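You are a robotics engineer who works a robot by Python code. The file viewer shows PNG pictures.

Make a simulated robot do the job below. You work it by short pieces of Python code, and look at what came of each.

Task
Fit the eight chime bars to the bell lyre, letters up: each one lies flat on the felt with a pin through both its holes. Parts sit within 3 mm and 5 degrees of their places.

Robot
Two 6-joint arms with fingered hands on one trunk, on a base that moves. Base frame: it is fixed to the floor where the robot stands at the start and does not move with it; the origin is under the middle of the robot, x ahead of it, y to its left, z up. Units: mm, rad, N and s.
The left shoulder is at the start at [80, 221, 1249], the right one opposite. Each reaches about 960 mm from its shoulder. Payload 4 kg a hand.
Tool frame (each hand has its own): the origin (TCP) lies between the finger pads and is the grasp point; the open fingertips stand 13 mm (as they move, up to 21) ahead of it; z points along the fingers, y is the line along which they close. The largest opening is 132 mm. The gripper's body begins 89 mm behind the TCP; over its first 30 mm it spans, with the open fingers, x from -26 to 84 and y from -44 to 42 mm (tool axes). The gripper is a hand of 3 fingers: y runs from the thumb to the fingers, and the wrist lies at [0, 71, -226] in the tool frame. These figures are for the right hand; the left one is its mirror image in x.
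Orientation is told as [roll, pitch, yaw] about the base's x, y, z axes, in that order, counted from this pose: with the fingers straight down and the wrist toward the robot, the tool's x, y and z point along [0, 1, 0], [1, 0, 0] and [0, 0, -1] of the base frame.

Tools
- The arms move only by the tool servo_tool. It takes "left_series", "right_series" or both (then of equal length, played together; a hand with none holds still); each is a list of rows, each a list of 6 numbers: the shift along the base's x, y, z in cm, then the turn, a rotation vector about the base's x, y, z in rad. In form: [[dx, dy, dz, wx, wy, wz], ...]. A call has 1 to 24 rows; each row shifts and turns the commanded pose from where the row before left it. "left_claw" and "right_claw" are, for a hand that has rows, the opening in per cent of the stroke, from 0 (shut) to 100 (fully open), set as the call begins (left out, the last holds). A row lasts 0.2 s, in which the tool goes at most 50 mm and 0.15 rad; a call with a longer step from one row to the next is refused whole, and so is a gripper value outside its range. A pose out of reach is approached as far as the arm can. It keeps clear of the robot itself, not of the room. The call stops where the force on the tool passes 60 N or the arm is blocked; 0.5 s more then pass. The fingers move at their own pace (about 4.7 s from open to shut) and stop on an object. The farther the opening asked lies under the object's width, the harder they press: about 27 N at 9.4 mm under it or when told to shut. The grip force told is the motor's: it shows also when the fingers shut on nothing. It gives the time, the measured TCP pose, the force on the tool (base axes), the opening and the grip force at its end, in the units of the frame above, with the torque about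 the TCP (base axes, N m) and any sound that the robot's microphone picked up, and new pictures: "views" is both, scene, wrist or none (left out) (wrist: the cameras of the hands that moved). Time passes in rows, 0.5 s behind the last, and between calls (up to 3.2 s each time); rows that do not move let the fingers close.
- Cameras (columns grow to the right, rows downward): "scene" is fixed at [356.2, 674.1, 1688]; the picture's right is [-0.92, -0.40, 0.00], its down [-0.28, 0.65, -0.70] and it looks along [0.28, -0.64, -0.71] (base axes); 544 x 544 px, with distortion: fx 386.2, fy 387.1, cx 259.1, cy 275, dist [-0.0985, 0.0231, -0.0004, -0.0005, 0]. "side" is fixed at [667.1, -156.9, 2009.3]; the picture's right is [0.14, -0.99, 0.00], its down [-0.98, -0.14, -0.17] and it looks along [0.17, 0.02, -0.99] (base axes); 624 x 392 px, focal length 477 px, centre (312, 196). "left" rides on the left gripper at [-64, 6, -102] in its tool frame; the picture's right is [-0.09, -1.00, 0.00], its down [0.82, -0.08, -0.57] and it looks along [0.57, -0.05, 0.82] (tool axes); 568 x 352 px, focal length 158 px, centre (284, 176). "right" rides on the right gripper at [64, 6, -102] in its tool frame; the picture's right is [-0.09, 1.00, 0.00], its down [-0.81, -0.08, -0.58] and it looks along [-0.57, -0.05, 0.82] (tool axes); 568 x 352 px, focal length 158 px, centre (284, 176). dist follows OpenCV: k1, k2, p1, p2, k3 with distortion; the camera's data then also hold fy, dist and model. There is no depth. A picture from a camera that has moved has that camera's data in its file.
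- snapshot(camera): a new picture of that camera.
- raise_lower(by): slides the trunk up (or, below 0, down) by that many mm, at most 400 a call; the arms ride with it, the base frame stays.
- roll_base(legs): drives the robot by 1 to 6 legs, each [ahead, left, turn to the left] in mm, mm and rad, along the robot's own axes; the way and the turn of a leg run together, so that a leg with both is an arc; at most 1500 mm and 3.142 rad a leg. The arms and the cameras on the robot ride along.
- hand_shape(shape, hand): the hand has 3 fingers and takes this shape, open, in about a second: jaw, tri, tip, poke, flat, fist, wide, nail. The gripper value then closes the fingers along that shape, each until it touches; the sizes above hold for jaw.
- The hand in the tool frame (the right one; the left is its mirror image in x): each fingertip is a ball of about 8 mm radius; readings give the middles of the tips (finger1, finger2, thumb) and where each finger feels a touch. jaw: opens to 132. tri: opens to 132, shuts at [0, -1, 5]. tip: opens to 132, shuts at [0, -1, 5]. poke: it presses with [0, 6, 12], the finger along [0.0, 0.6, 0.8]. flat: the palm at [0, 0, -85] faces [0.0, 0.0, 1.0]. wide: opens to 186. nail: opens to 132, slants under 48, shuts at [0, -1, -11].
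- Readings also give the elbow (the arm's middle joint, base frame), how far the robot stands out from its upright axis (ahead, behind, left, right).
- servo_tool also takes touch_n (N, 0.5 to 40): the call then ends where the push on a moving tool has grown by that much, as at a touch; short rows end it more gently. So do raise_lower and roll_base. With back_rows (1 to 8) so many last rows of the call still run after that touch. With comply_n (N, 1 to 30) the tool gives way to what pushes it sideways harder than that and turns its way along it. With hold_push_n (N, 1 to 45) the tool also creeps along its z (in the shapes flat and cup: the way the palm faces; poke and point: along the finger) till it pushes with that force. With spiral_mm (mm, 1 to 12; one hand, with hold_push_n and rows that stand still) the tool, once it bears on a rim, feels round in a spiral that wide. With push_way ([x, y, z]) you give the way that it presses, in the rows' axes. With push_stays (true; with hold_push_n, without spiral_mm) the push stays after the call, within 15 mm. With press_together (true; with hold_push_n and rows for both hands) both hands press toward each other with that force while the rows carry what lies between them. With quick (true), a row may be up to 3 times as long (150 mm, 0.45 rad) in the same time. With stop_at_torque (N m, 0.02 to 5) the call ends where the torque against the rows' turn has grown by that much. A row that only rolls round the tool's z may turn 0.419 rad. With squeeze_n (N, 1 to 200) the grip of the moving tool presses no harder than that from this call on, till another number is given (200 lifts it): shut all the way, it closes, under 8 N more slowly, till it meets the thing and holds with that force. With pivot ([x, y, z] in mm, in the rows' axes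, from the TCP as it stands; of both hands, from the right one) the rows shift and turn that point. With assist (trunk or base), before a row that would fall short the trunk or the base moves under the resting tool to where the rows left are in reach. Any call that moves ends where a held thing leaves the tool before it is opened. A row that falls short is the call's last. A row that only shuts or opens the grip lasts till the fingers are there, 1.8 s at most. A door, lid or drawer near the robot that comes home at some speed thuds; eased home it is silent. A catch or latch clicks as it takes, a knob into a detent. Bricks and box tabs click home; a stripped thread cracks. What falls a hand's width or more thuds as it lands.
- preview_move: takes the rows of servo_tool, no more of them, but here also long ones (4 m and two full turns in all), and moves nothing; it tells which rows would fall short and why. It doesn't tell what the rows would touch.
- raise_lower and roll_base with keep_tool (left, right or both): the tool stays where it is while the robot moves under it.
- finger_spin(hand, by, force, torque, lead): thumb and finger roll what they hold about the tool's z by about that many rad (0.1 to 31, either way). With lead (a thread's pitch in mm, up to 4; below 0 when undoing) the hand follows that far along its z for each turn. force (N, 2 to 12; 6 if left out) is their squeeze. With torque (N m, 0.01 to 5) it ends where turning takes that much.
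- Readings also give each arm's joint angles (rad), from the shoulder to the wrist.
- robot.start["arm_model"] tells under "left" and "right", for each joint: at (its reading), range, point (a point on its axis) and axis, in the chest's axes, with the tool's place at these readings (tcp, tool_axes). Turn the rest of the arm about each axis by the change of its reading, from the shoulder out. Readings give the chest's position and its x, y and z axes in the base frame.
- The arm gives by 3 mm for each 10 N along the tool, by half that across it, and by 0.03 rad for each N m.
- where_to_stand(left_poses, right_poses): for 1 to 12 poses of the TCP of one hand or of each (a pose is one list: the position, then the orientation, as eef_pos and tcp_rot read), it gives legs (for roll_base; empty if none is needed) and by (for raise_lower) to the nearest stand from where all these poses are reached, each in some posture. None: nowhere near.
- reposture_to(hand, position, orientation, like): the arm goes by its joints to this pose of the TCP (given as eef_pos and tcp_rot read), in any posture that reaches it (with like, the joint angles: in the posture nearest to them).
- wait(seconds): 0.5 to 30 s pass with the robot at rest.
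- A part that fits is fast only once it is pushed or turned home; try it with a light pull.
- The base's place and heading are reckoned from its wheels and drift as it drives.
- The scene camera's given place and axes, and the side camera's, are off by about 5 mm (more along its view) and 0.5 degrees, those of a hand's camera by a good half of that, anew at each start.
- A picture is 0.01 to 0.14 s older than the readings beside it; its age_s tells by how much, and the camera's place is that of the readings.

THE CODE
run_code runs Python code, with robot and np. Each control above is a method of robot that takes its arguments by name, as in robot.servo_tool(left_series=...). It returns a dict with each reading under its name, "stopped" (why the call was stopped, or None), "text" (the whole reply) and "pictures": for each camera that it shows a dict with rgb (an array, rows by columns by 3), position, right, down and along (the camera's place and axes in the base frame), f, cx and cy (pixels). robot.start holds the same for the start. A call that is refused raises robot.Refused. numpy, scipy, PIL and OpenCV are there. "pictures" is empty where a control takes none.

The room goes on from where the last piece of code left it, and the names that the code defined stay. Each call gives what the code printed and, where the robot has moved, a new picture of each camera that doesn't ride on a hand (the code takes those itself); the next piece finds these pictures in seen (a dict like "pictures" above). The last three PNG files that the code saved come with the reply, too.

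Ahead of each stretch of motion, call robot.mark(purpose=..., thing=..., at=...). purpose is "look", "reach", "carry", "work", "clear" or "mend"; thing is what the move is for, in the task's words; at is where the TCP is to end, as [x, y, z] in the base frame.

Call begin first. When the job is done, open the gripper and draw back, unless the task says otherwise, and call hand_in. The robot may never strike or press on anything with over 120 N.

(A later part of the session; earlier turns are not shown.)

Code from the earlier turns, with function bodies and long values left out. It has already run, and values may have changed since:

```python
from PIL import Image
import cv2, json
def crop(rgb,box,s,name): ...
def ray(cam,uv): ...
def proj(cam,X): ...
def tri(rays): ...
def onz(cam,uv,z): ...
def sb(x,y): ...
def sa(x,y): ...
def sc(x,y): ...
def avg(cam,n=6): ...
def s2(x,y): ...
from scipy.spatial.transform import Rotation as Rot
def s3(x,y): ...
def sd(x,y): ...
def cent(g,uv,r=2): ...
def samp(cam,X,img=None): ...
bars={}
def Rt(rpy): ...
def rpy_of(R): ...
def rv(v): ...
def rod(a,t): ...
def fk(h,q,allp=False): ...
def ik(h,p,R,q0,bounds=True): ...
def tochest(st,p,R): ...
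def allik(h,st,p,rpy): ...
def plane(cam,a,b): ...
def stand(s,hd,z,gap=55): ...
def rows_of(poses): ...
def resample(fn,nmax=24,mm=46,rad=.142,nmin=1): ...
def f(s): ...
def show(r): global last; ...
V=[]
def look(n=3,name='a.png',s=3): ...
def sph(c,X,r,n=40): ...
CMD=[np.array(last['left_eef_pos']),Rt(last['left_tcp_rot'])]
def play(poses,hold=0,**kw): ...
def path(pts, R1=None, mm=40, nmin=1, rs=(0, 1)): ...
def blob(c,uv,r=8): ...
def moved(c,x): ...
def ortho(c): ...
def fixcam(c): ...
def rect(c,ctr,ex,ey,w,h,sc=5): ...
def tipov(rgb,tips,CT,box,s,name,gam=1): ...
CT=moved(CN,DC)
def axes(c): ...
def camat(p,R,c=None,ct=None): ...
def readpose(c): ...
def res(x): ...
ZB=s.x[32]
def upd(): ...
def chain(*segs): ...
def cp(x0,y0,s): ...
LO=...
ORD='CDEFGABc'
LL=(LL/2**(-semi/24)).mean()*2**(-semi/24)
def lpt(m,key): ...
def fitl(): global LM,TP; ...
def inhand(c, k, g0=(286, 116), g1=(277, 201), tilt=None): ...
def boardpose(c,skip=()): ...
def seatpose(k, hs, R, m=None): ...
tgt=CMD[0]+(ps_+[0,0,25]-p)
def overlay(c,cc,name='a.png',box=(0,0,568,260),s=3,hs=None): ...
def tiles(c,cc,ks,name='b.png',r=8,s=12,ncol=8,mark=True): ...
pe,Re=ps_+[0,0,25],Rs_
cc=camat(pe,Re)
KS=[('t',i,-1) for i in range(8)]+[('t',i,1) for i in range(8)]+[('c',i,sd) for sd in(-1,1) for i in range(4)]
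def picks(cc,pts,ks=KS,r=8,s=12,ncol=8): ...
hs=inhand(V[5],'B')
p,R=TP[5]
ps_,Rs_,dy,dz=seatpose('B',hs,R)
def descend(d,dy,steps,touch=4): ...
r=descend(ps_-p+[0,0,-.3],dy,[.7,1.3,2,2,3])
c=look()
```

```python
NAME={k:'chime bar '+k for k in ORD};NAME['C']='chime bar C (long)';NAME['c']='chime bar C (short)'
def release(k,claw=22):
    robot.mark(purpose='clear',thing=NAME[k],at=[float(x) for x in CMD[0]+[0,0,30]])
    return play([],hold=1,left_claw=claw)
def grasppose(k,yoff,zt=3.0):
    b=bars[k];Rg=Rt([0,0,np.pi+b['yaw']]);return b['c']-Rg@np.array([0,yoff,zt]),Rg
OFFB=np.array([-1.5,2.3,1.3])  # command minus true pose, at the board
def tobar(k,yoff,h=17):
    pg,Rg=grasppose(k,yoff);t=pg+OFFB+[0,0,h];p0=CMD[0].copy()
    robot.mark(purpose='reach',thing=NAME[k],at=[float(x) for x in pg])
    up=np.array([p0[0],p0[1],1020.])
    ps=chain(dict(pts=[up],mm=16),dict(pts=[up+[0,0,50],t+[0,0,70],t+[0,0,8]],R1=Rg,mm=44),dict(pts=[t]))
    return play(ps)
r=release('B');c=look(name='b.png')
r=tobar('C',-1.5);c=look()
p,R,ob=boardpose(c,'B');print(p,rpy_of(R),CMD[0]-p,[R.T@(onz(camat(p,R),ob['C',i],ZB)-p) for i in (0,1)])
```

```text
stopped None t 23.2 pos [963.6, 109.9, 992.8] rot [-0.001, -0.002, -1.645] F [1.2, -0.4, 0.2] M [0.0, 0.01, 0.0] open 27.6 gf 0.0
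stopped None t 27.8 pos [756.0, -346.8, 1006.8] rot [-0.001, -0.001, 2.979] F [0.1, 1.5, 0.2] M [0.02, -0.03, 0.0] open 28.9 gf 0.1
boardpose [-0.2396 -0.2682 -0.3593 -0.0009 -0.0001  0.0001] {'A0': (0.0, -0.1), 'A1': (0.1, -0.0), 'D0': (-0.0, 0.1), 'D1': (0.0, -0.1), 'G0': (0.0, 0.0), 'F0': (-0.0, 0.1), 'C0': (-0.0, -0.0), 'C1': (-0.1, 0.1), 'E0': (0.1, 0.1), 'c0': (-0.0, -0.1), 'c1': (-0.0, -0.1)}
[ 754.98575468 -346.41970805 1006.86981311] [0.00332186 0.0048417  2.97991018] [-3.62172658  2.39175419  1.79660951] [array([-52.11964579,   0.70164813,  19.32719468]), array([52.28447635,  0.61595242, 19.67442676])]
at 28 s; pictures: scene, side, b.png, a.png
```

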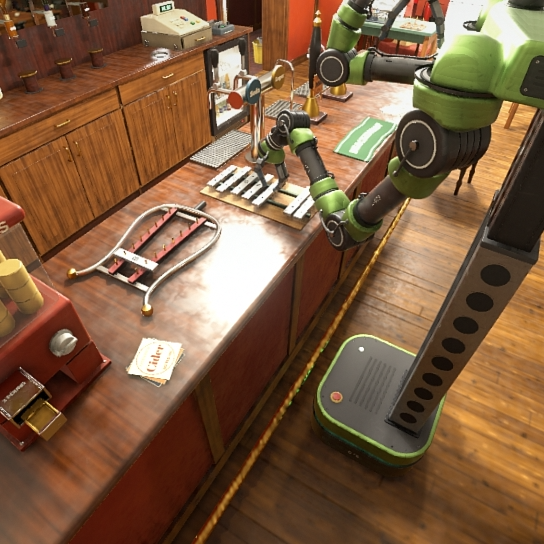

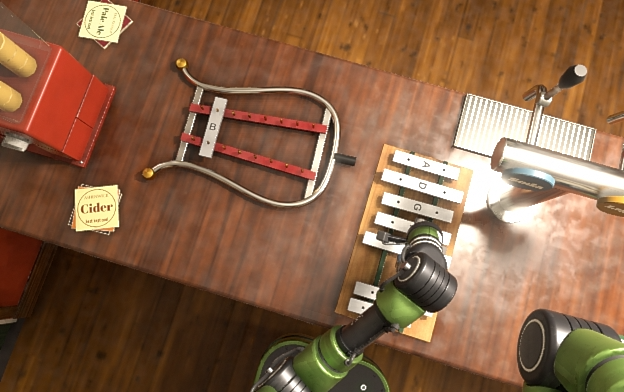

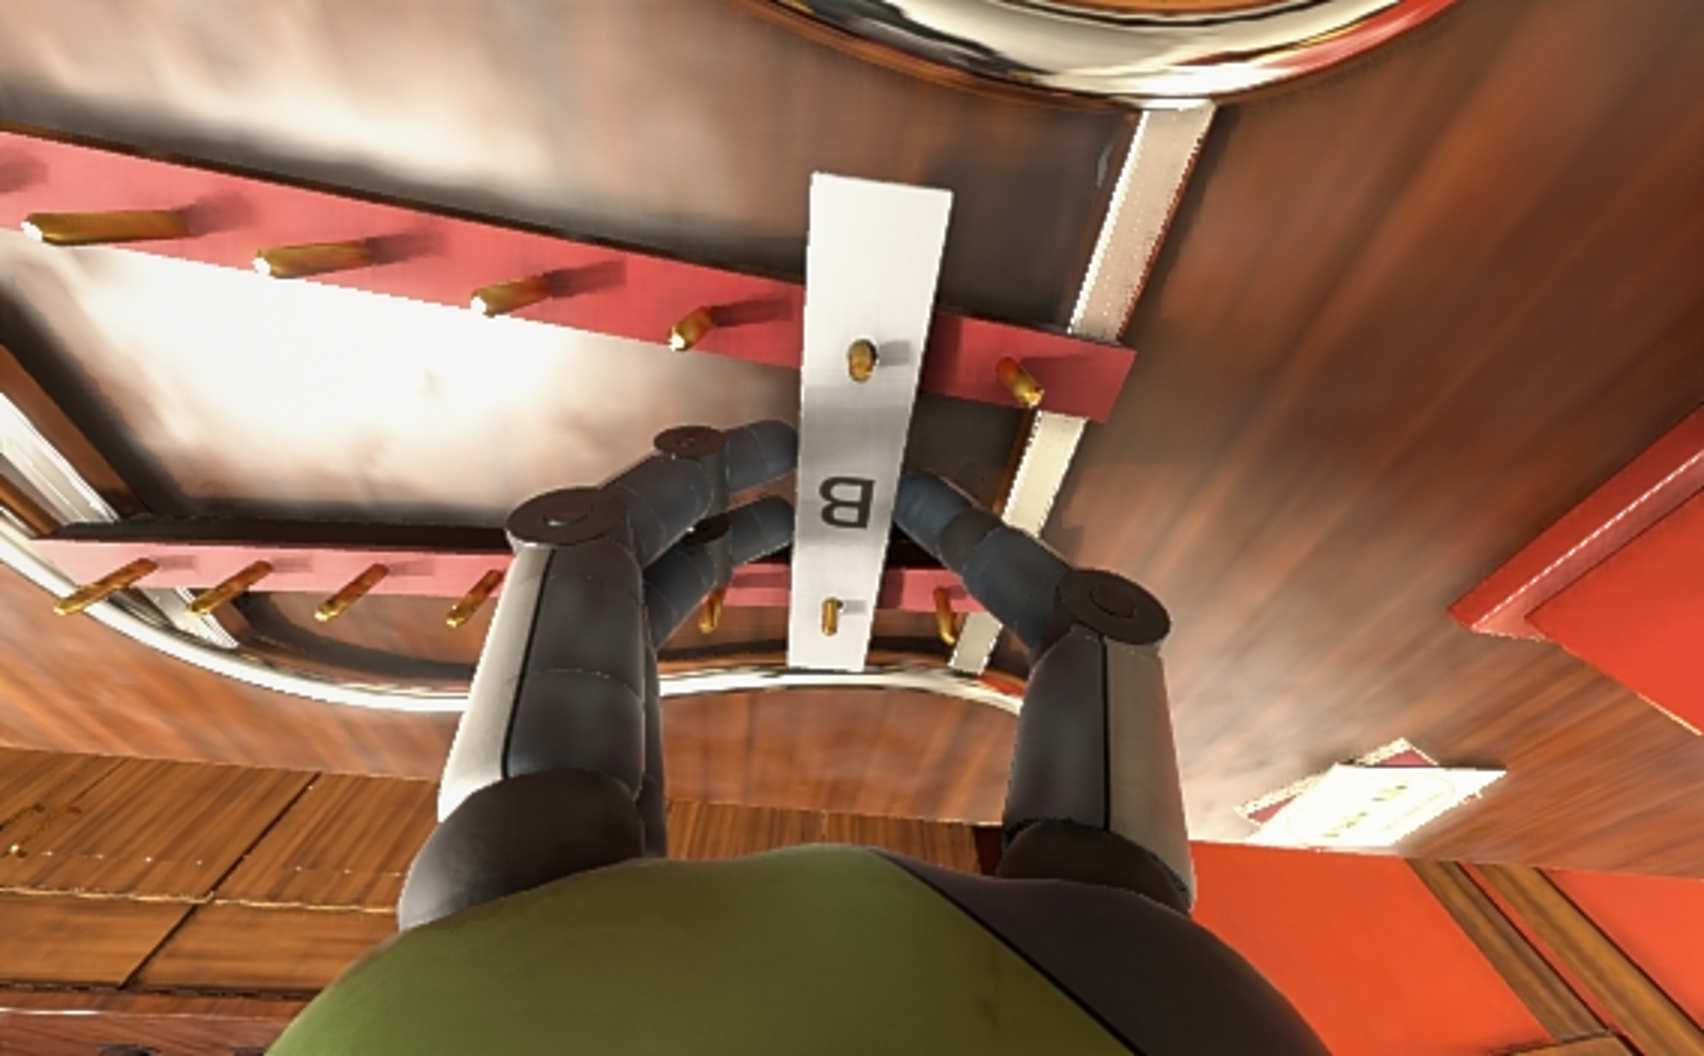

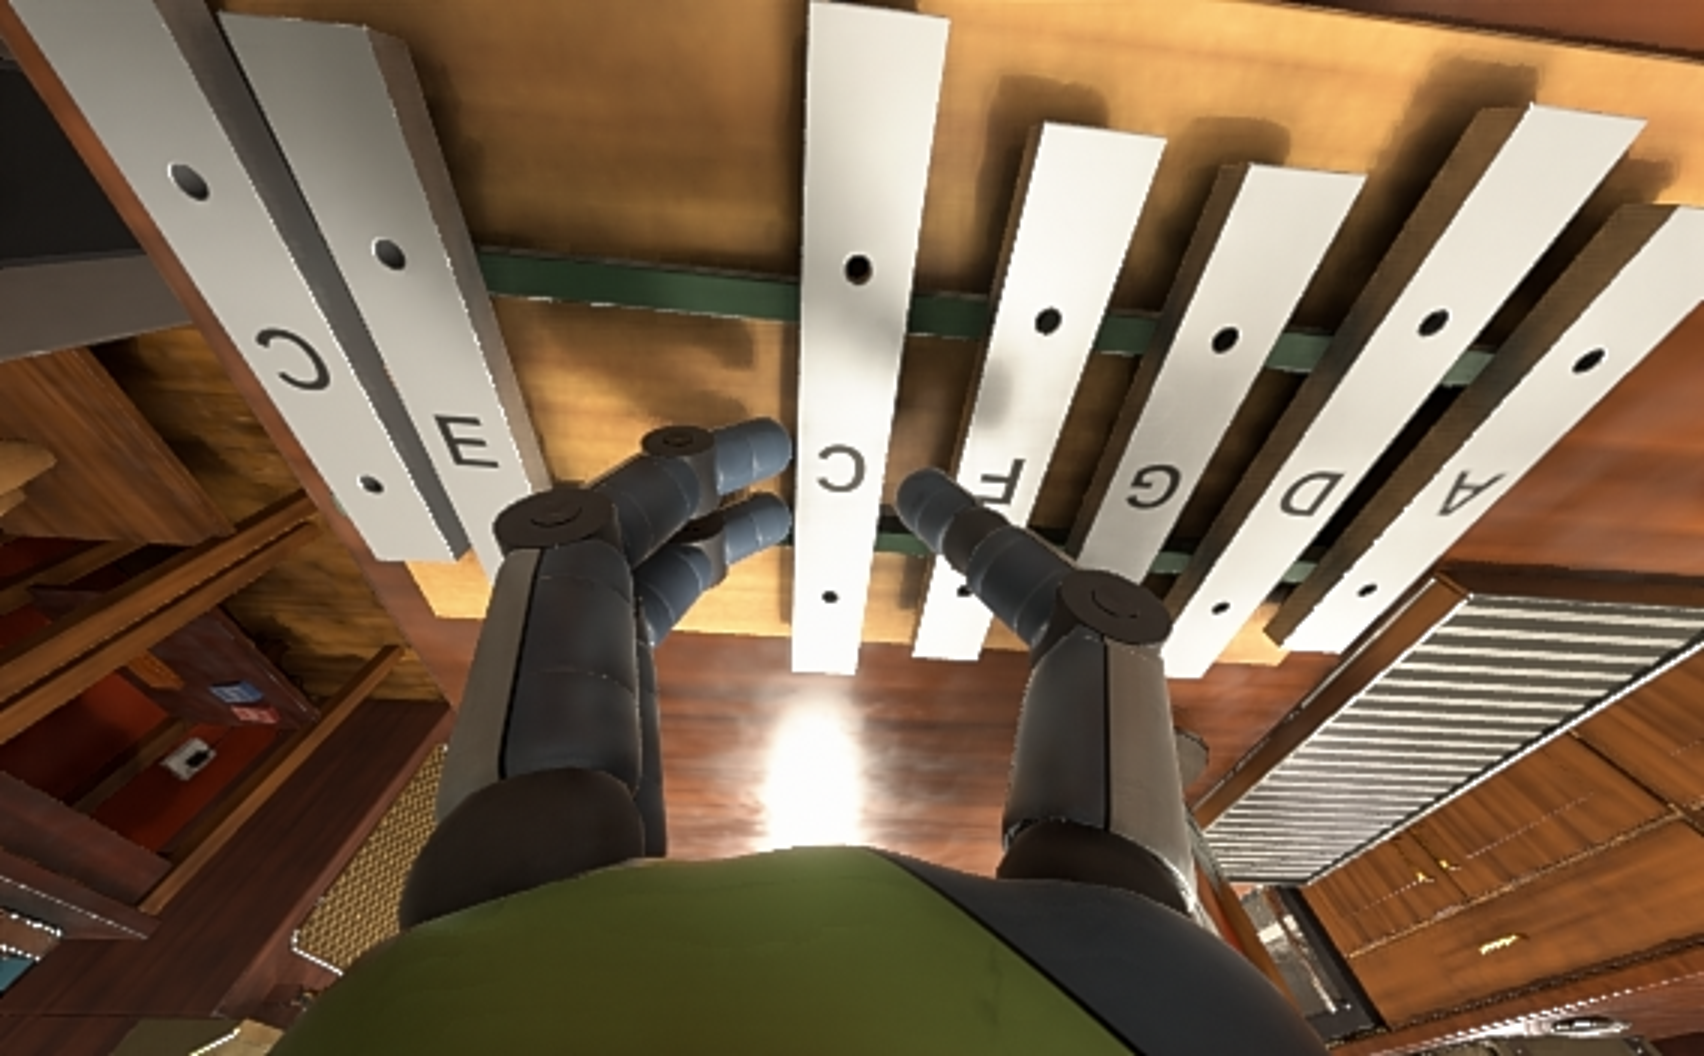

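```python
def grasp(k,p,R,yoff=-.6,zt=2.6,touch=6):
    pg,Rg=grasppose(k,yoff,zt);d=pg-p;dy=Rot.from_matrix(Rg@R.T).as_rotvec()[2];print('corr',d.round(2),round(dy,4))
    r=descend(d,dy,[3,4,4,3,3],touch)
    if r['stopped']: return r
    r=play([],hold=1,left_claw=12);print(r['left_fingertips'],r.get('left_touch'));return r
r=grasp('C',p,R);c=look()
def gs(k,zt=2.5):
    L=LL[ORD.index(k)];return dict(g0=proj(CT,[-L/2,-.4,zt]),g1=proj(CT,[L/2,-.4,zt]))
hs=inhand(c,'C',**gs('C'));print(np.round(hs,2))
```

```text
corr [ -1.23  -0.05 -16.9 ] 0.0006
stopped None t 29.2 pos [752.0, -346.1, 991.6] rot [-0.003, 0.0, 2.98] F [0.9, -0.5, 0.8] M [0.01, -0.03, 0.0] open 28.9 gf 0.1
stopped None t 30.2 pos [752.5, -346.2, 992.5] rot [-0.004, -0.001, 2.98] F [0.0, 0.5, 0.4] M [-0.02, 0.0, 0.01] open 23.9 gf 21.8
[[-12.0, 18.1, 4.6], [12.5, 17.5, 5.0], [-0.4, -19.2, 3.3]] [[-11.8, 12.0, 4.0], [11.3, 12.9, 5.2], [-0.3, -13.2, 3.1]]
[[-52.33   0.07   2.78]
 [ 52.13  -1.31   2.78]]
at 30 s; pictures: scene, side, a.png
```

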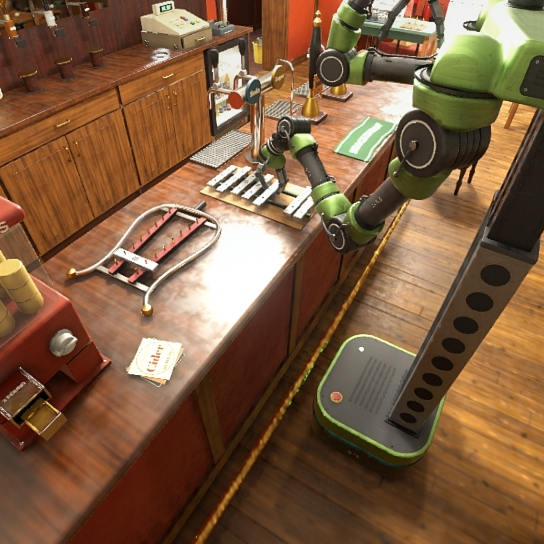

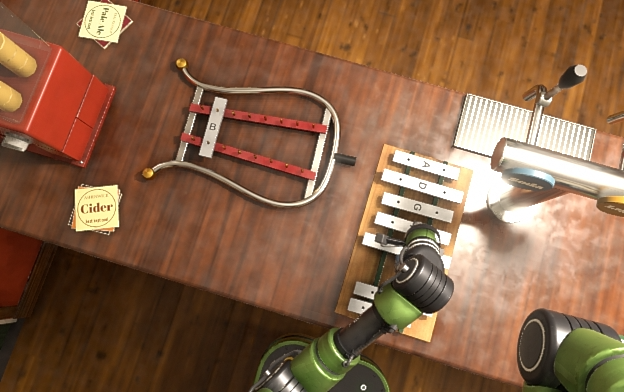

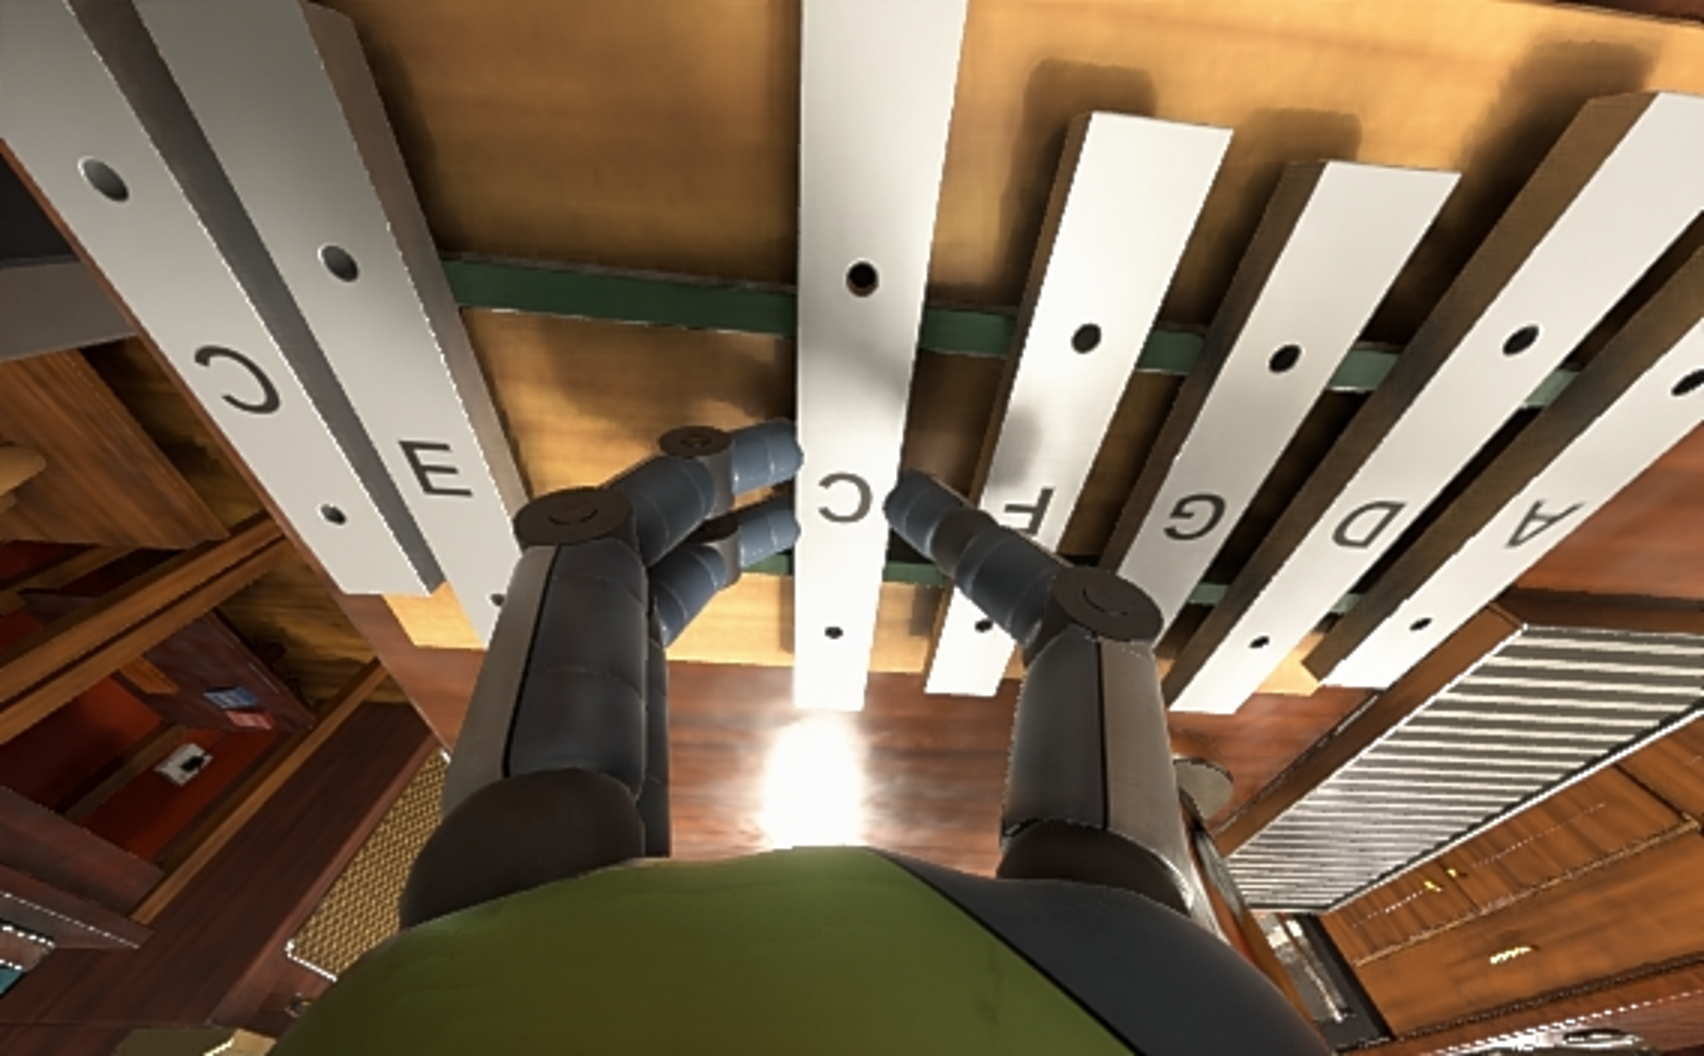

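```python
OFFL=np.array([-1.2,2.6,1.4])
def carry(k,hs,h=26):
    global cc,PE
    ps_,Rs_,dy,dz=seatpose(k,hs,Rt([0,0,-np.pi/2+LM[3]]));t=ps_+OFFL+[0,0,h];p0=CMD[0].copy()
    robot.mark(purpose='carry',thing=NAME[k],at=[float(x) for x in ps_])
    ps=chain(dict(pts=[p0+[0,0,6]]),dict(pts=[p0+[0,0,22]]),dict(pts=[p0+[0,15,75],t+[0,0,55],t+[0,0,8]],R1=Rs_,mm=44),dict(pts=[t]))
    pv=robot.preview_move(left_series=rows_of([tuple(CMD)]+ps))['text'];assert pv.startswith('every'),pv
    r=play(ps);print(r['left_joint angles'],r.get('left_touch'))
    c=look(name=None);p,R=readpose(c);PE=((p+ps_+[0,0,h])/2,rv([.002,-.0005,0])@R);cc=camat(*PE);overlay(c,cc);tiles(c,cc,KS)
    print(np.round(inhand(c,k,**gs(k)),2))
    return r
r=carry('C',hs)
```

```text
stopped None t 33.8 pos [946.2, -105.7, 1021.9] rot [-0.003, -0.002, -1.674] F [-0.2, 0.2, -0.7] M [-0.01, -0.02, 0.01] open 23.2 gf 21.4
[-0.086, 0.859, 0.0, 1.014, -0.731, -1.887, -1.667] [[-11.0, 12.4, 3.4], [11.3, 13.3, 5.1], [-0.3, -13.3, 2.8]]
[[-52.36   0.2    3.03]
 [ 52.1   -1.17   3.03]]
at 34 s; pictures: scene, side, a.png, b.png
```

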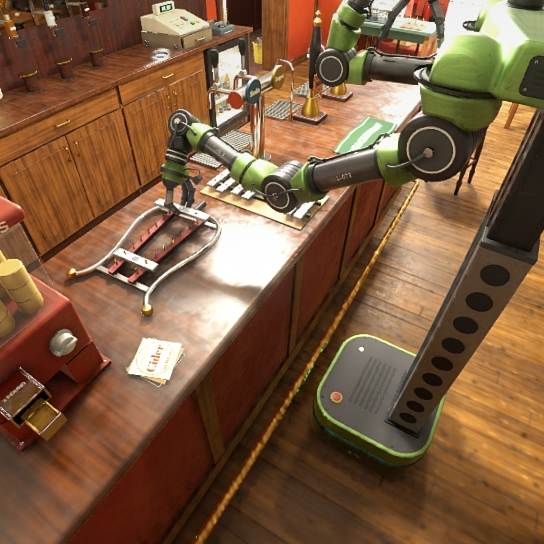

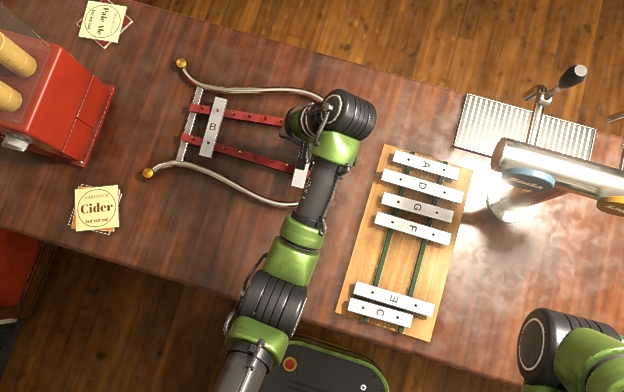

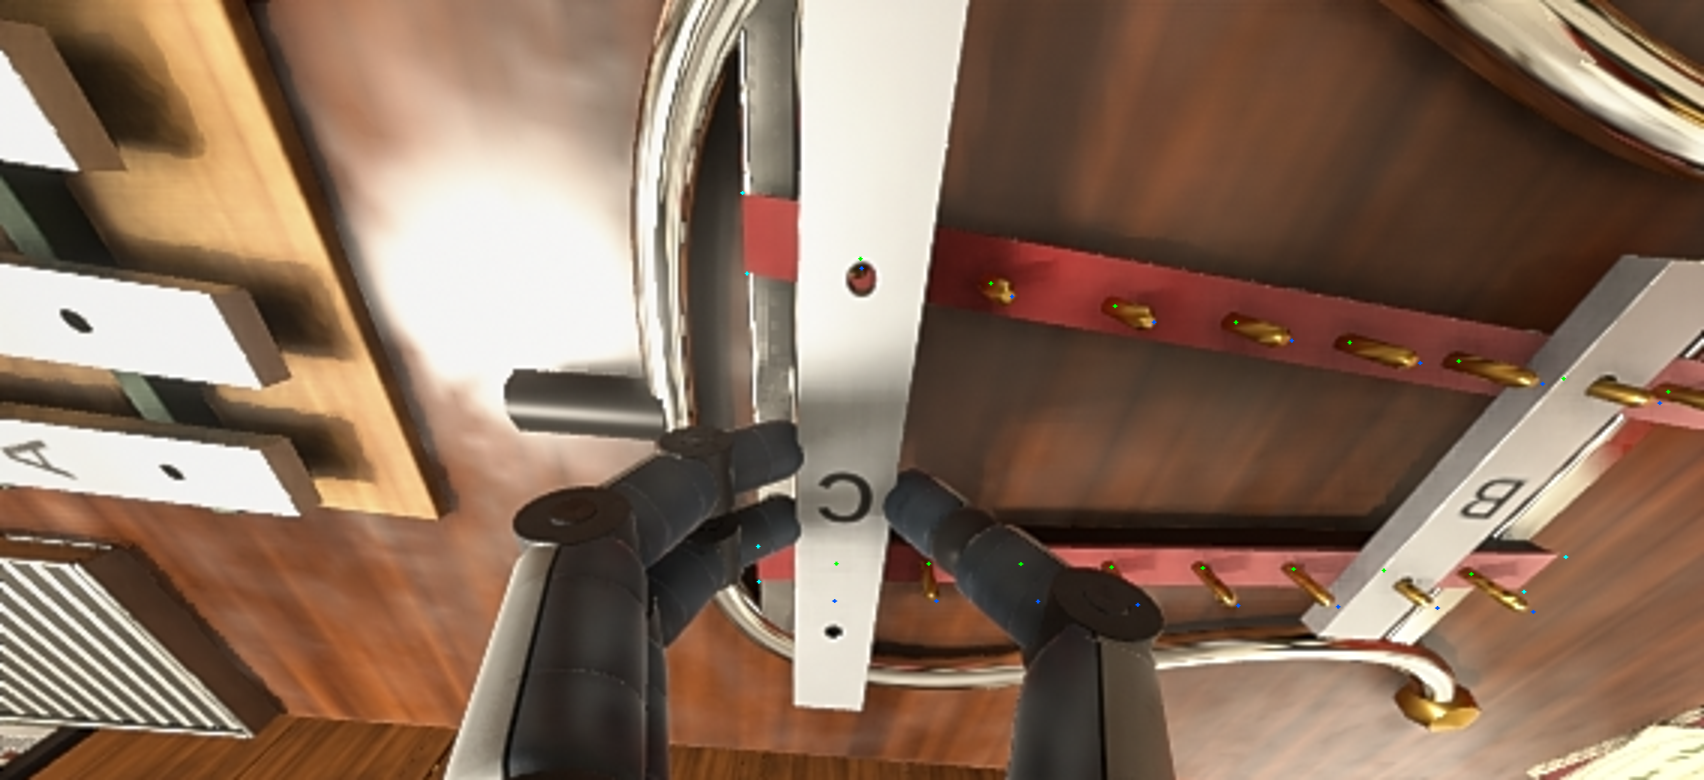

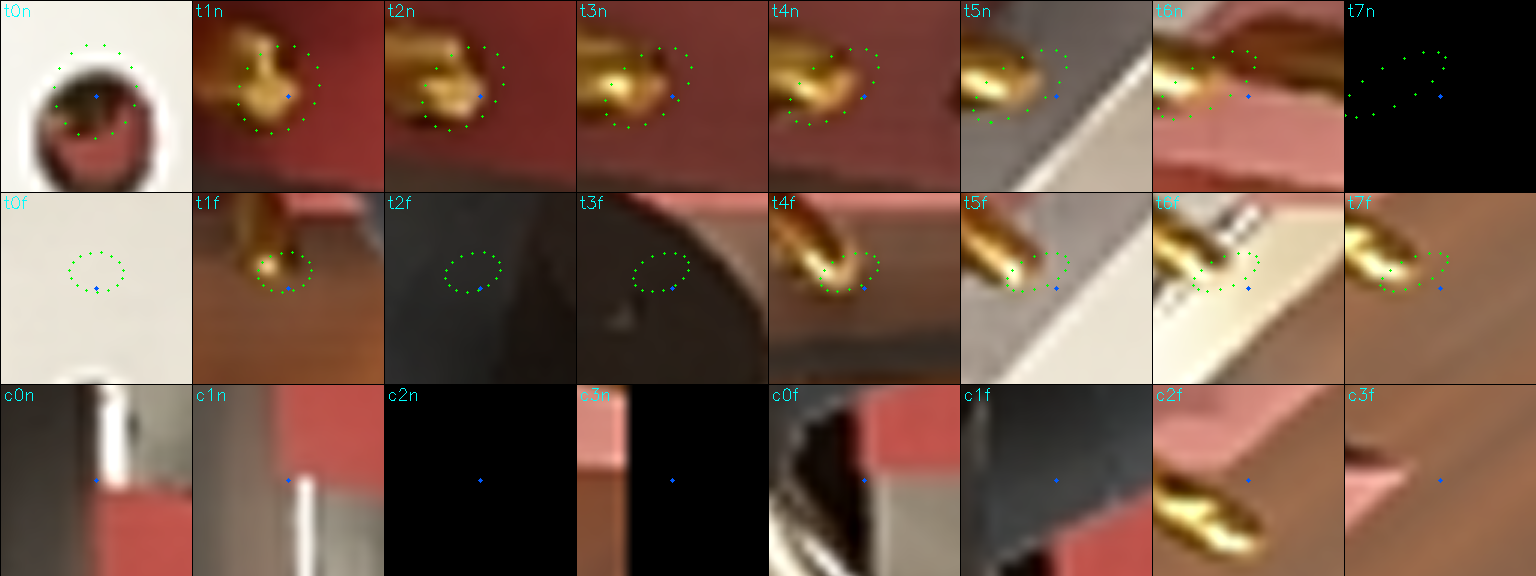

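```python
def refit(k,pts):
    global D,DY
    j=len(V)-1;LO[j]=picks(cc,pts);fitl()
    hs=inhand(V[j],k,**gs(k));p,R=TP[j];ps_,Rs_,DY,dz=seatpose(k,hs,R);D=ps_-p;print(p,rpy_of(R),'off',(CMD[0]-p).round(1),'corr',D.round(2),DY,dz)
    tiles(V[j],camat(p,R),KS)
refit('C',[(273,93),(458,93),(647,91),(835,88),(1022,86),(272,274),(842,274),(1026,273),(1402,273),(92,487),(281,473),(861,470),(1226,470),(1413,467)])
```

```text
4 [ 0.2708 -0.1122 -0.082   0.0025 -0.0013  0.001 ]
5 [ 0.0225 -0.375  -0.3101  0.0029 -0.0008  0.0005]
10 [-0.2961  0.5218  0.4082  0.0029 -0.0069  0.0006]
cost 13.874327380120564 116 [ 956.373   20.324  982.343   -0.092   36.004   20.781 -156.218   63.856 -155.991   46.279  155.442   44.011  155.499   25.88 ]
{('t', 1, -1): (-0.2, -0.0), ('t', 2, -1): (0.0, -0.1), ('t', 3, -1): (-0.1, -0.0), ('t', 4, -1): (-0.1, 0.2), ('t', 5, -1): (-0.1, 0.2), ('t', 1, 1): (0.4, 0.1), ('t', 4, 1): (0.0, 0.0), ('t', 5, 1): (0.4, 0.1), ('t', 7, 1): (0.4, -0.0), ('c', 0, -1): (-0.1, -0.5), ('c', 1, -1): (0.1, 0.2), ('c', 0, 1): (0.1, -0.1), ('c', 2, 1): (-0.3, -0.2), ('c', 3, 1): (-0.0, 0.1)}
[ 945.3351258  -105.03452982 1021.70600712] [ 0.0034858   0.00190171 -1.67277107] off [-2.   2.  -0.1] corr [ -0.42  -0.63 -27.33] -0.0026071571144342803 0.3667036866125141
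at 34 s; pictures: b.png
```

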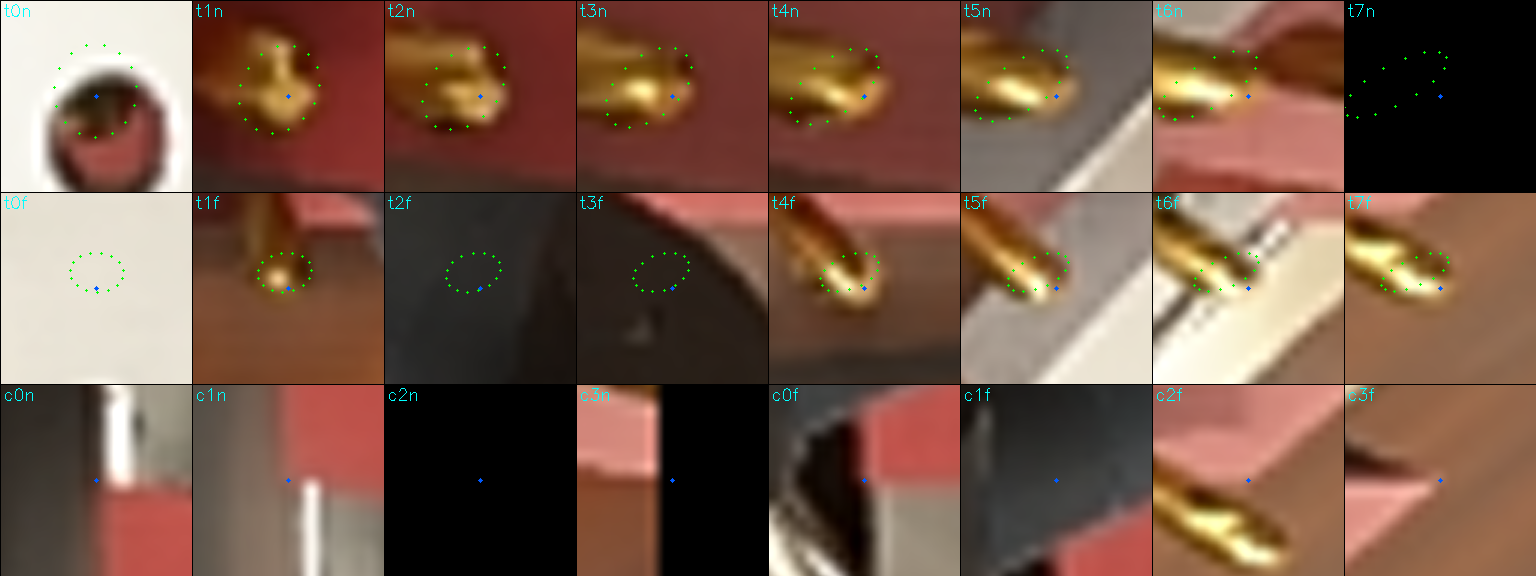

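```python
r=descend(D+[.2,0,-.6],DY,[2,2,2,2,2,3]);c=look()
```

```text
stopped None t 36.2 pos [946.3, -105.2, 994.4] rot [-0.001, -0.003, -1.676] F [1.0, 0.0, 1.4] M [-0.01, 0.01, -0.01] open 23.3 gf 21.6
at 36 s; pictures: scene, side, a.png
```

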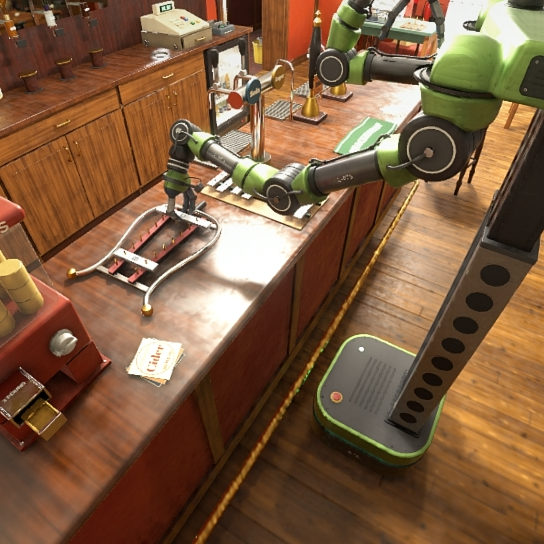

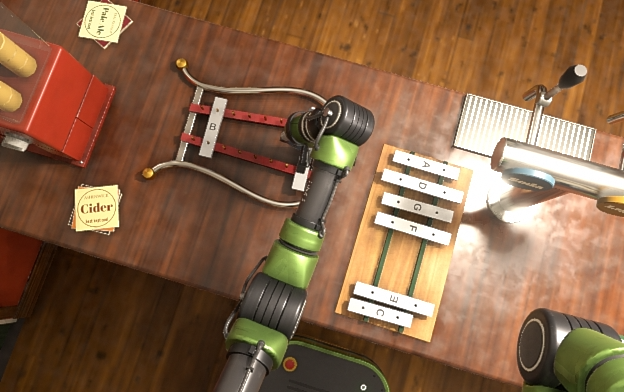

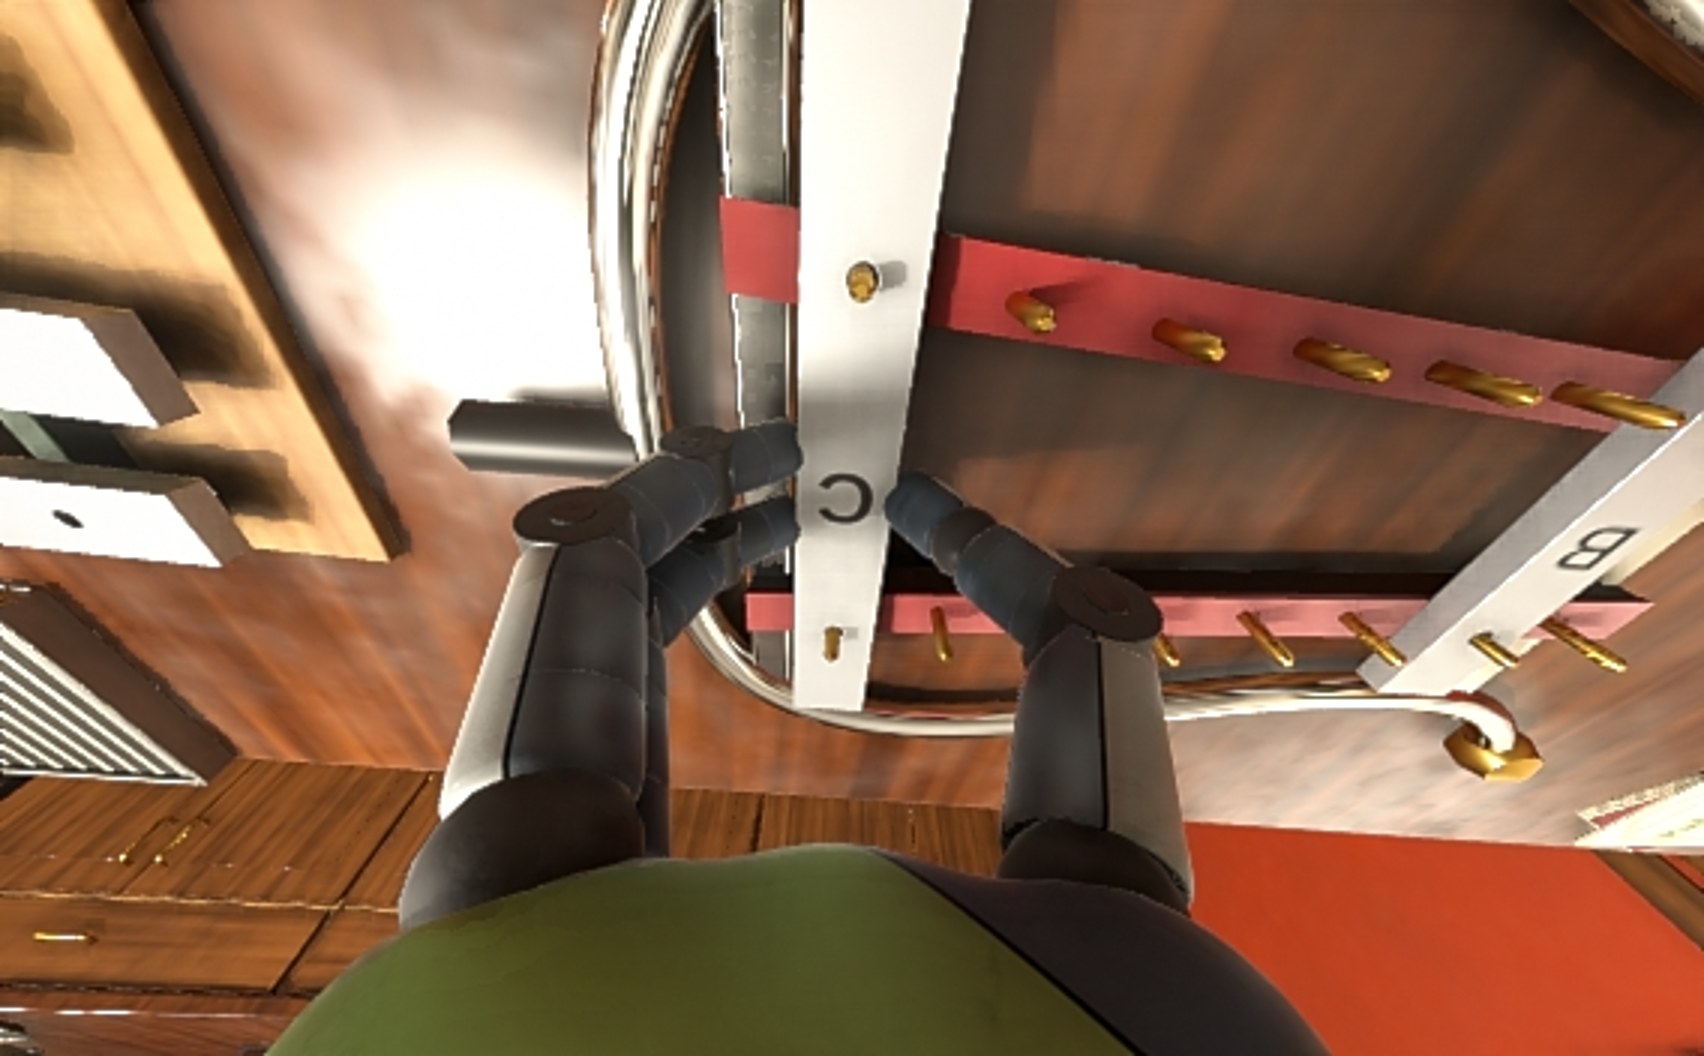

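```python
OFFB=np.array([-3.2,2.4,1.6]);done='BC'
r=release('C');r=tobar('F',-1.2);c=look()
p,R,ob=boardpose(c,done);print(p,rpy_of(R),CMD[0]-p,[R.T@(onz(camat(p,R),ob['F',i],ZB)-p) for i in (0,1)])
```

```text
stopped None t 37.8 pos [943.6, -106.3, 993.6] rot [-0.003, -0.002, -1.676] F [-0.9, 0.6, 0.2] M [0.02, 0.01, -0.03] open 27.8 gf 0.1
stopped None t 42.0 pos [800.0, -354.6, 1007.9] rot [-0.008, -0.001, 2.982] F [-0.2, 0.5, 0.5] M [0.01, 0.03, -0.01] open 29.3 gf 0.0
boardpose [-0.5684  0.5823 -0.3897 -0.0021 -0.0005 -0.0002] {'A0': (0.0, -0.1), 'A1': (-0.0, -0.0), 'D0': (0.0, 0.1), 'G0': (-0.0, 0.1), 'F0': (-0.0, -0.0), 'F1': (0.1, -0.0), 'E0': (0.0, 0.0), 'E1': (-0.2, -0.0), 'c1': (0.0, -0.0)}
[ 798.82689323 -353.87289755 1007.87413477] [-0.00228315  0.00398749  2.9828663 ] [-1.45203613  2.43667457  1.09228784] [array([-45.43124259,  -2.89996274,  20.62321865]), array([44.95482382, -2.70252936, 20.41606644])]
at 42 s; pictures: scene, side, a.png
```

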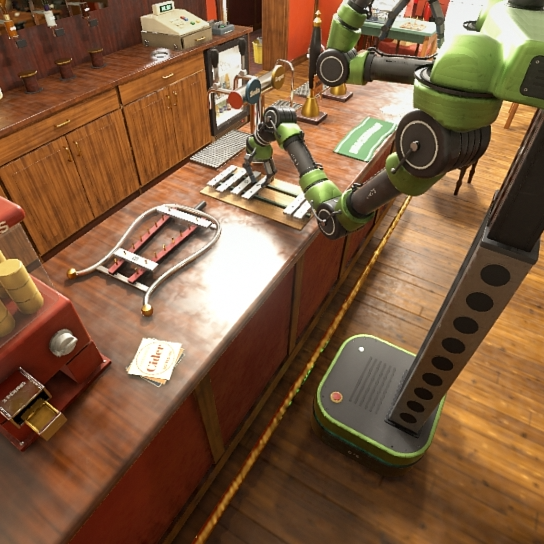

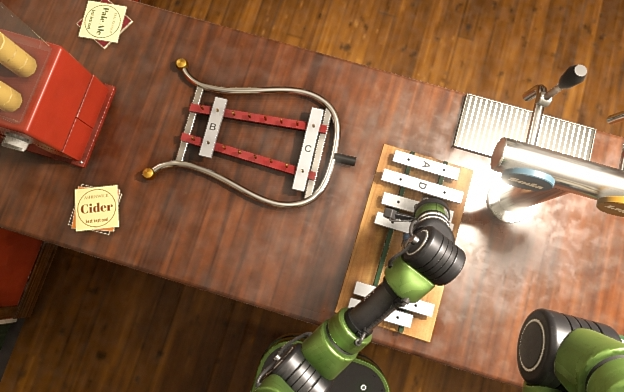

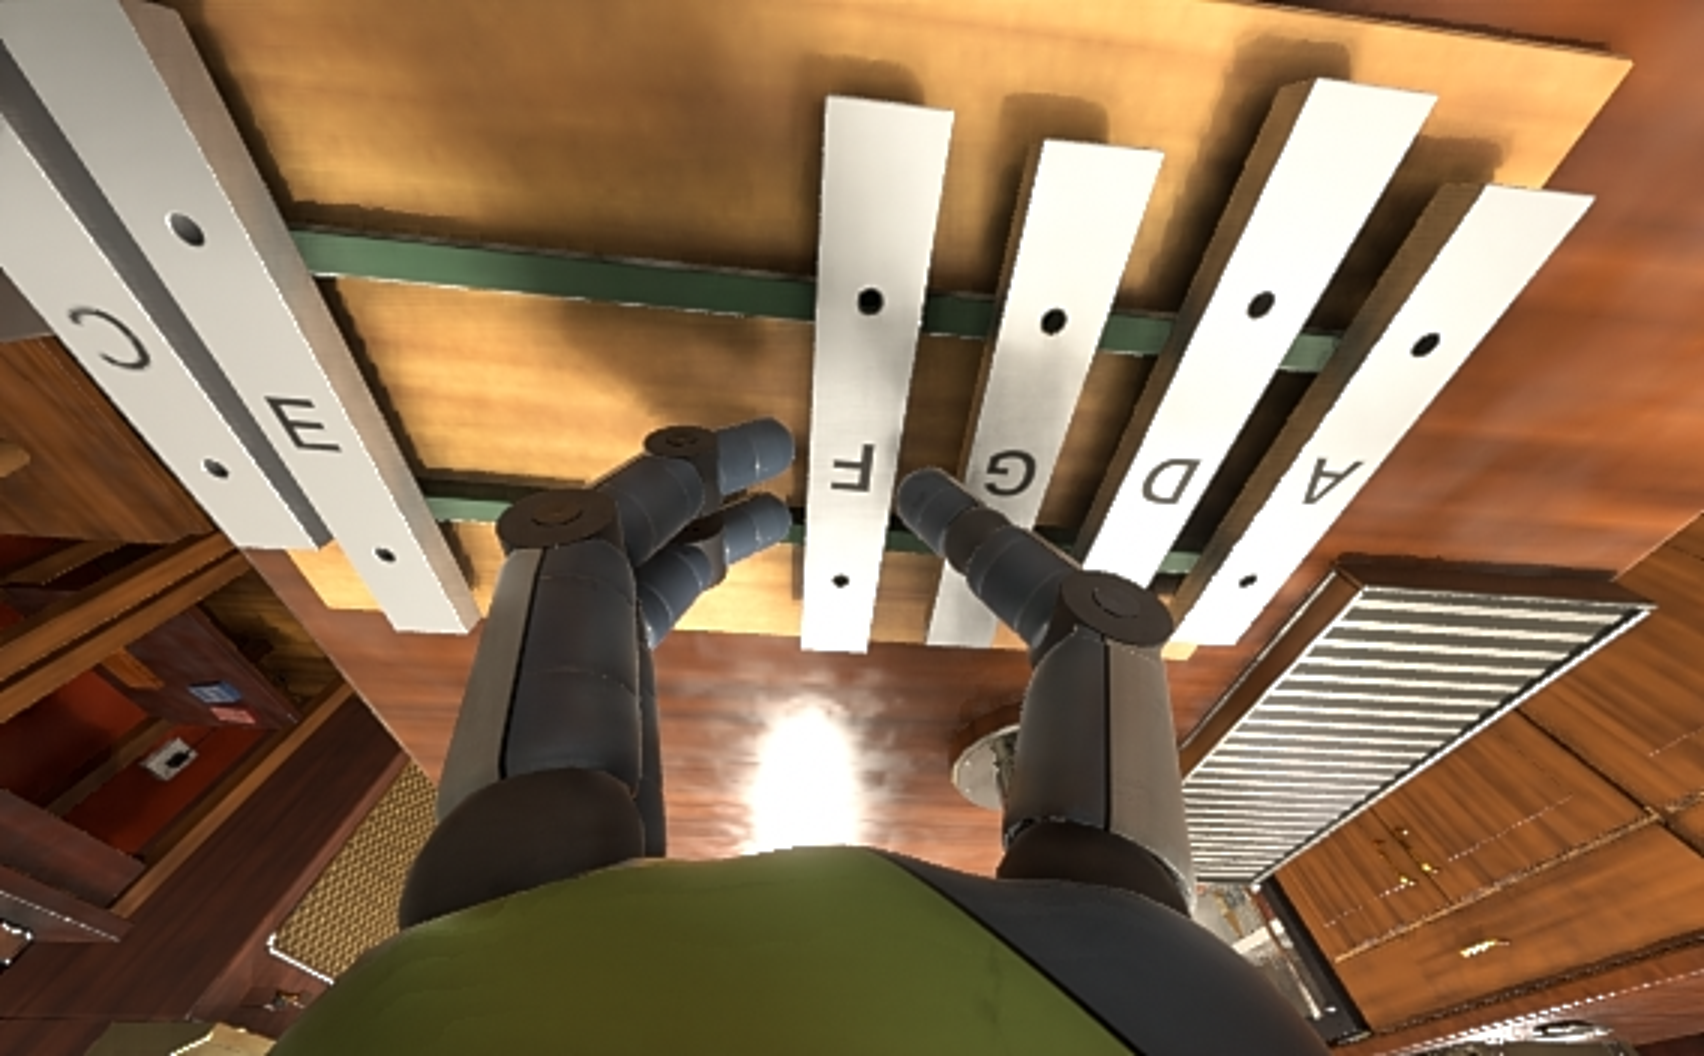

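```python
def takecarry(k,p,R,yoff=-.6,zt=2.8):
    r=grasp(k,p,R,yoff,zt);c=look(name='c.png',s=2)
    if r['stopped']: return
    hs=inhand(c,k,**gs(k));print(np.round(hs,2))
    if 21.5<r['left_opening']<27 and r['left_gripper_force']>15 and hs[0][2]<4.2 and all(t is not None and len(t)==3 for t in r['left_touch']):
        carry(k,hs,25.5)
OFFL=np.array([-1.5,2.3,.8])
takecarry('F',p,R,-1.2)
```

```text
corr [  1.75   0.04 -17.71] -0.0008
stopped None t 43.5 pos [801.2, -353.5, 991.7] rot [-0.008, -0.001, 2.982] F [-0.2, -1.2, 0.8] M [-0.01, -0.02, 0.01] open 29.3 gf 0.1
stopped None t 44.6 pos [800.7, -353.4, 990.4] rot [-0.008, -0.001, 2.982] F [0.1, -0.3, 0.1] M [0.02, 0.03, 0.01] open 24.0 gf 23.4
[[-11.6, 18.2, 5.0], [12.6, 18.1, 5.6], [-0.3, -19.6, 3.0]] [[-12.2, 13.3, 4.1], [11.7, 13.1, 4.6], [0.4, -13.5, 3.3]]
[[-44.62  -0.38   1.41]
 [ 45.8   -0.27   1.41]]
stopped None t 48.7 pos [954.6, 1.5, 1018.8] rot [-0.002, -0.003, -1.664] F [-0.4, -0.2, -0.7] M [0.03, -0.02, 0.0] open 24.5 gf 23.9
[0.08, 0.833, 0.0, 1.054, -0.717, -1.799, -1.792] [[-12.5, 12.8, 3.9], [11.7, 12.2, 4.6], [0.0, -13.3, 3.1]]
[[-44.4   -0.31   1.97]
 [ 46.02   0.02   1.97]]
at 49 s; pictures: scene, side, c.png, a.png, b.png
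```

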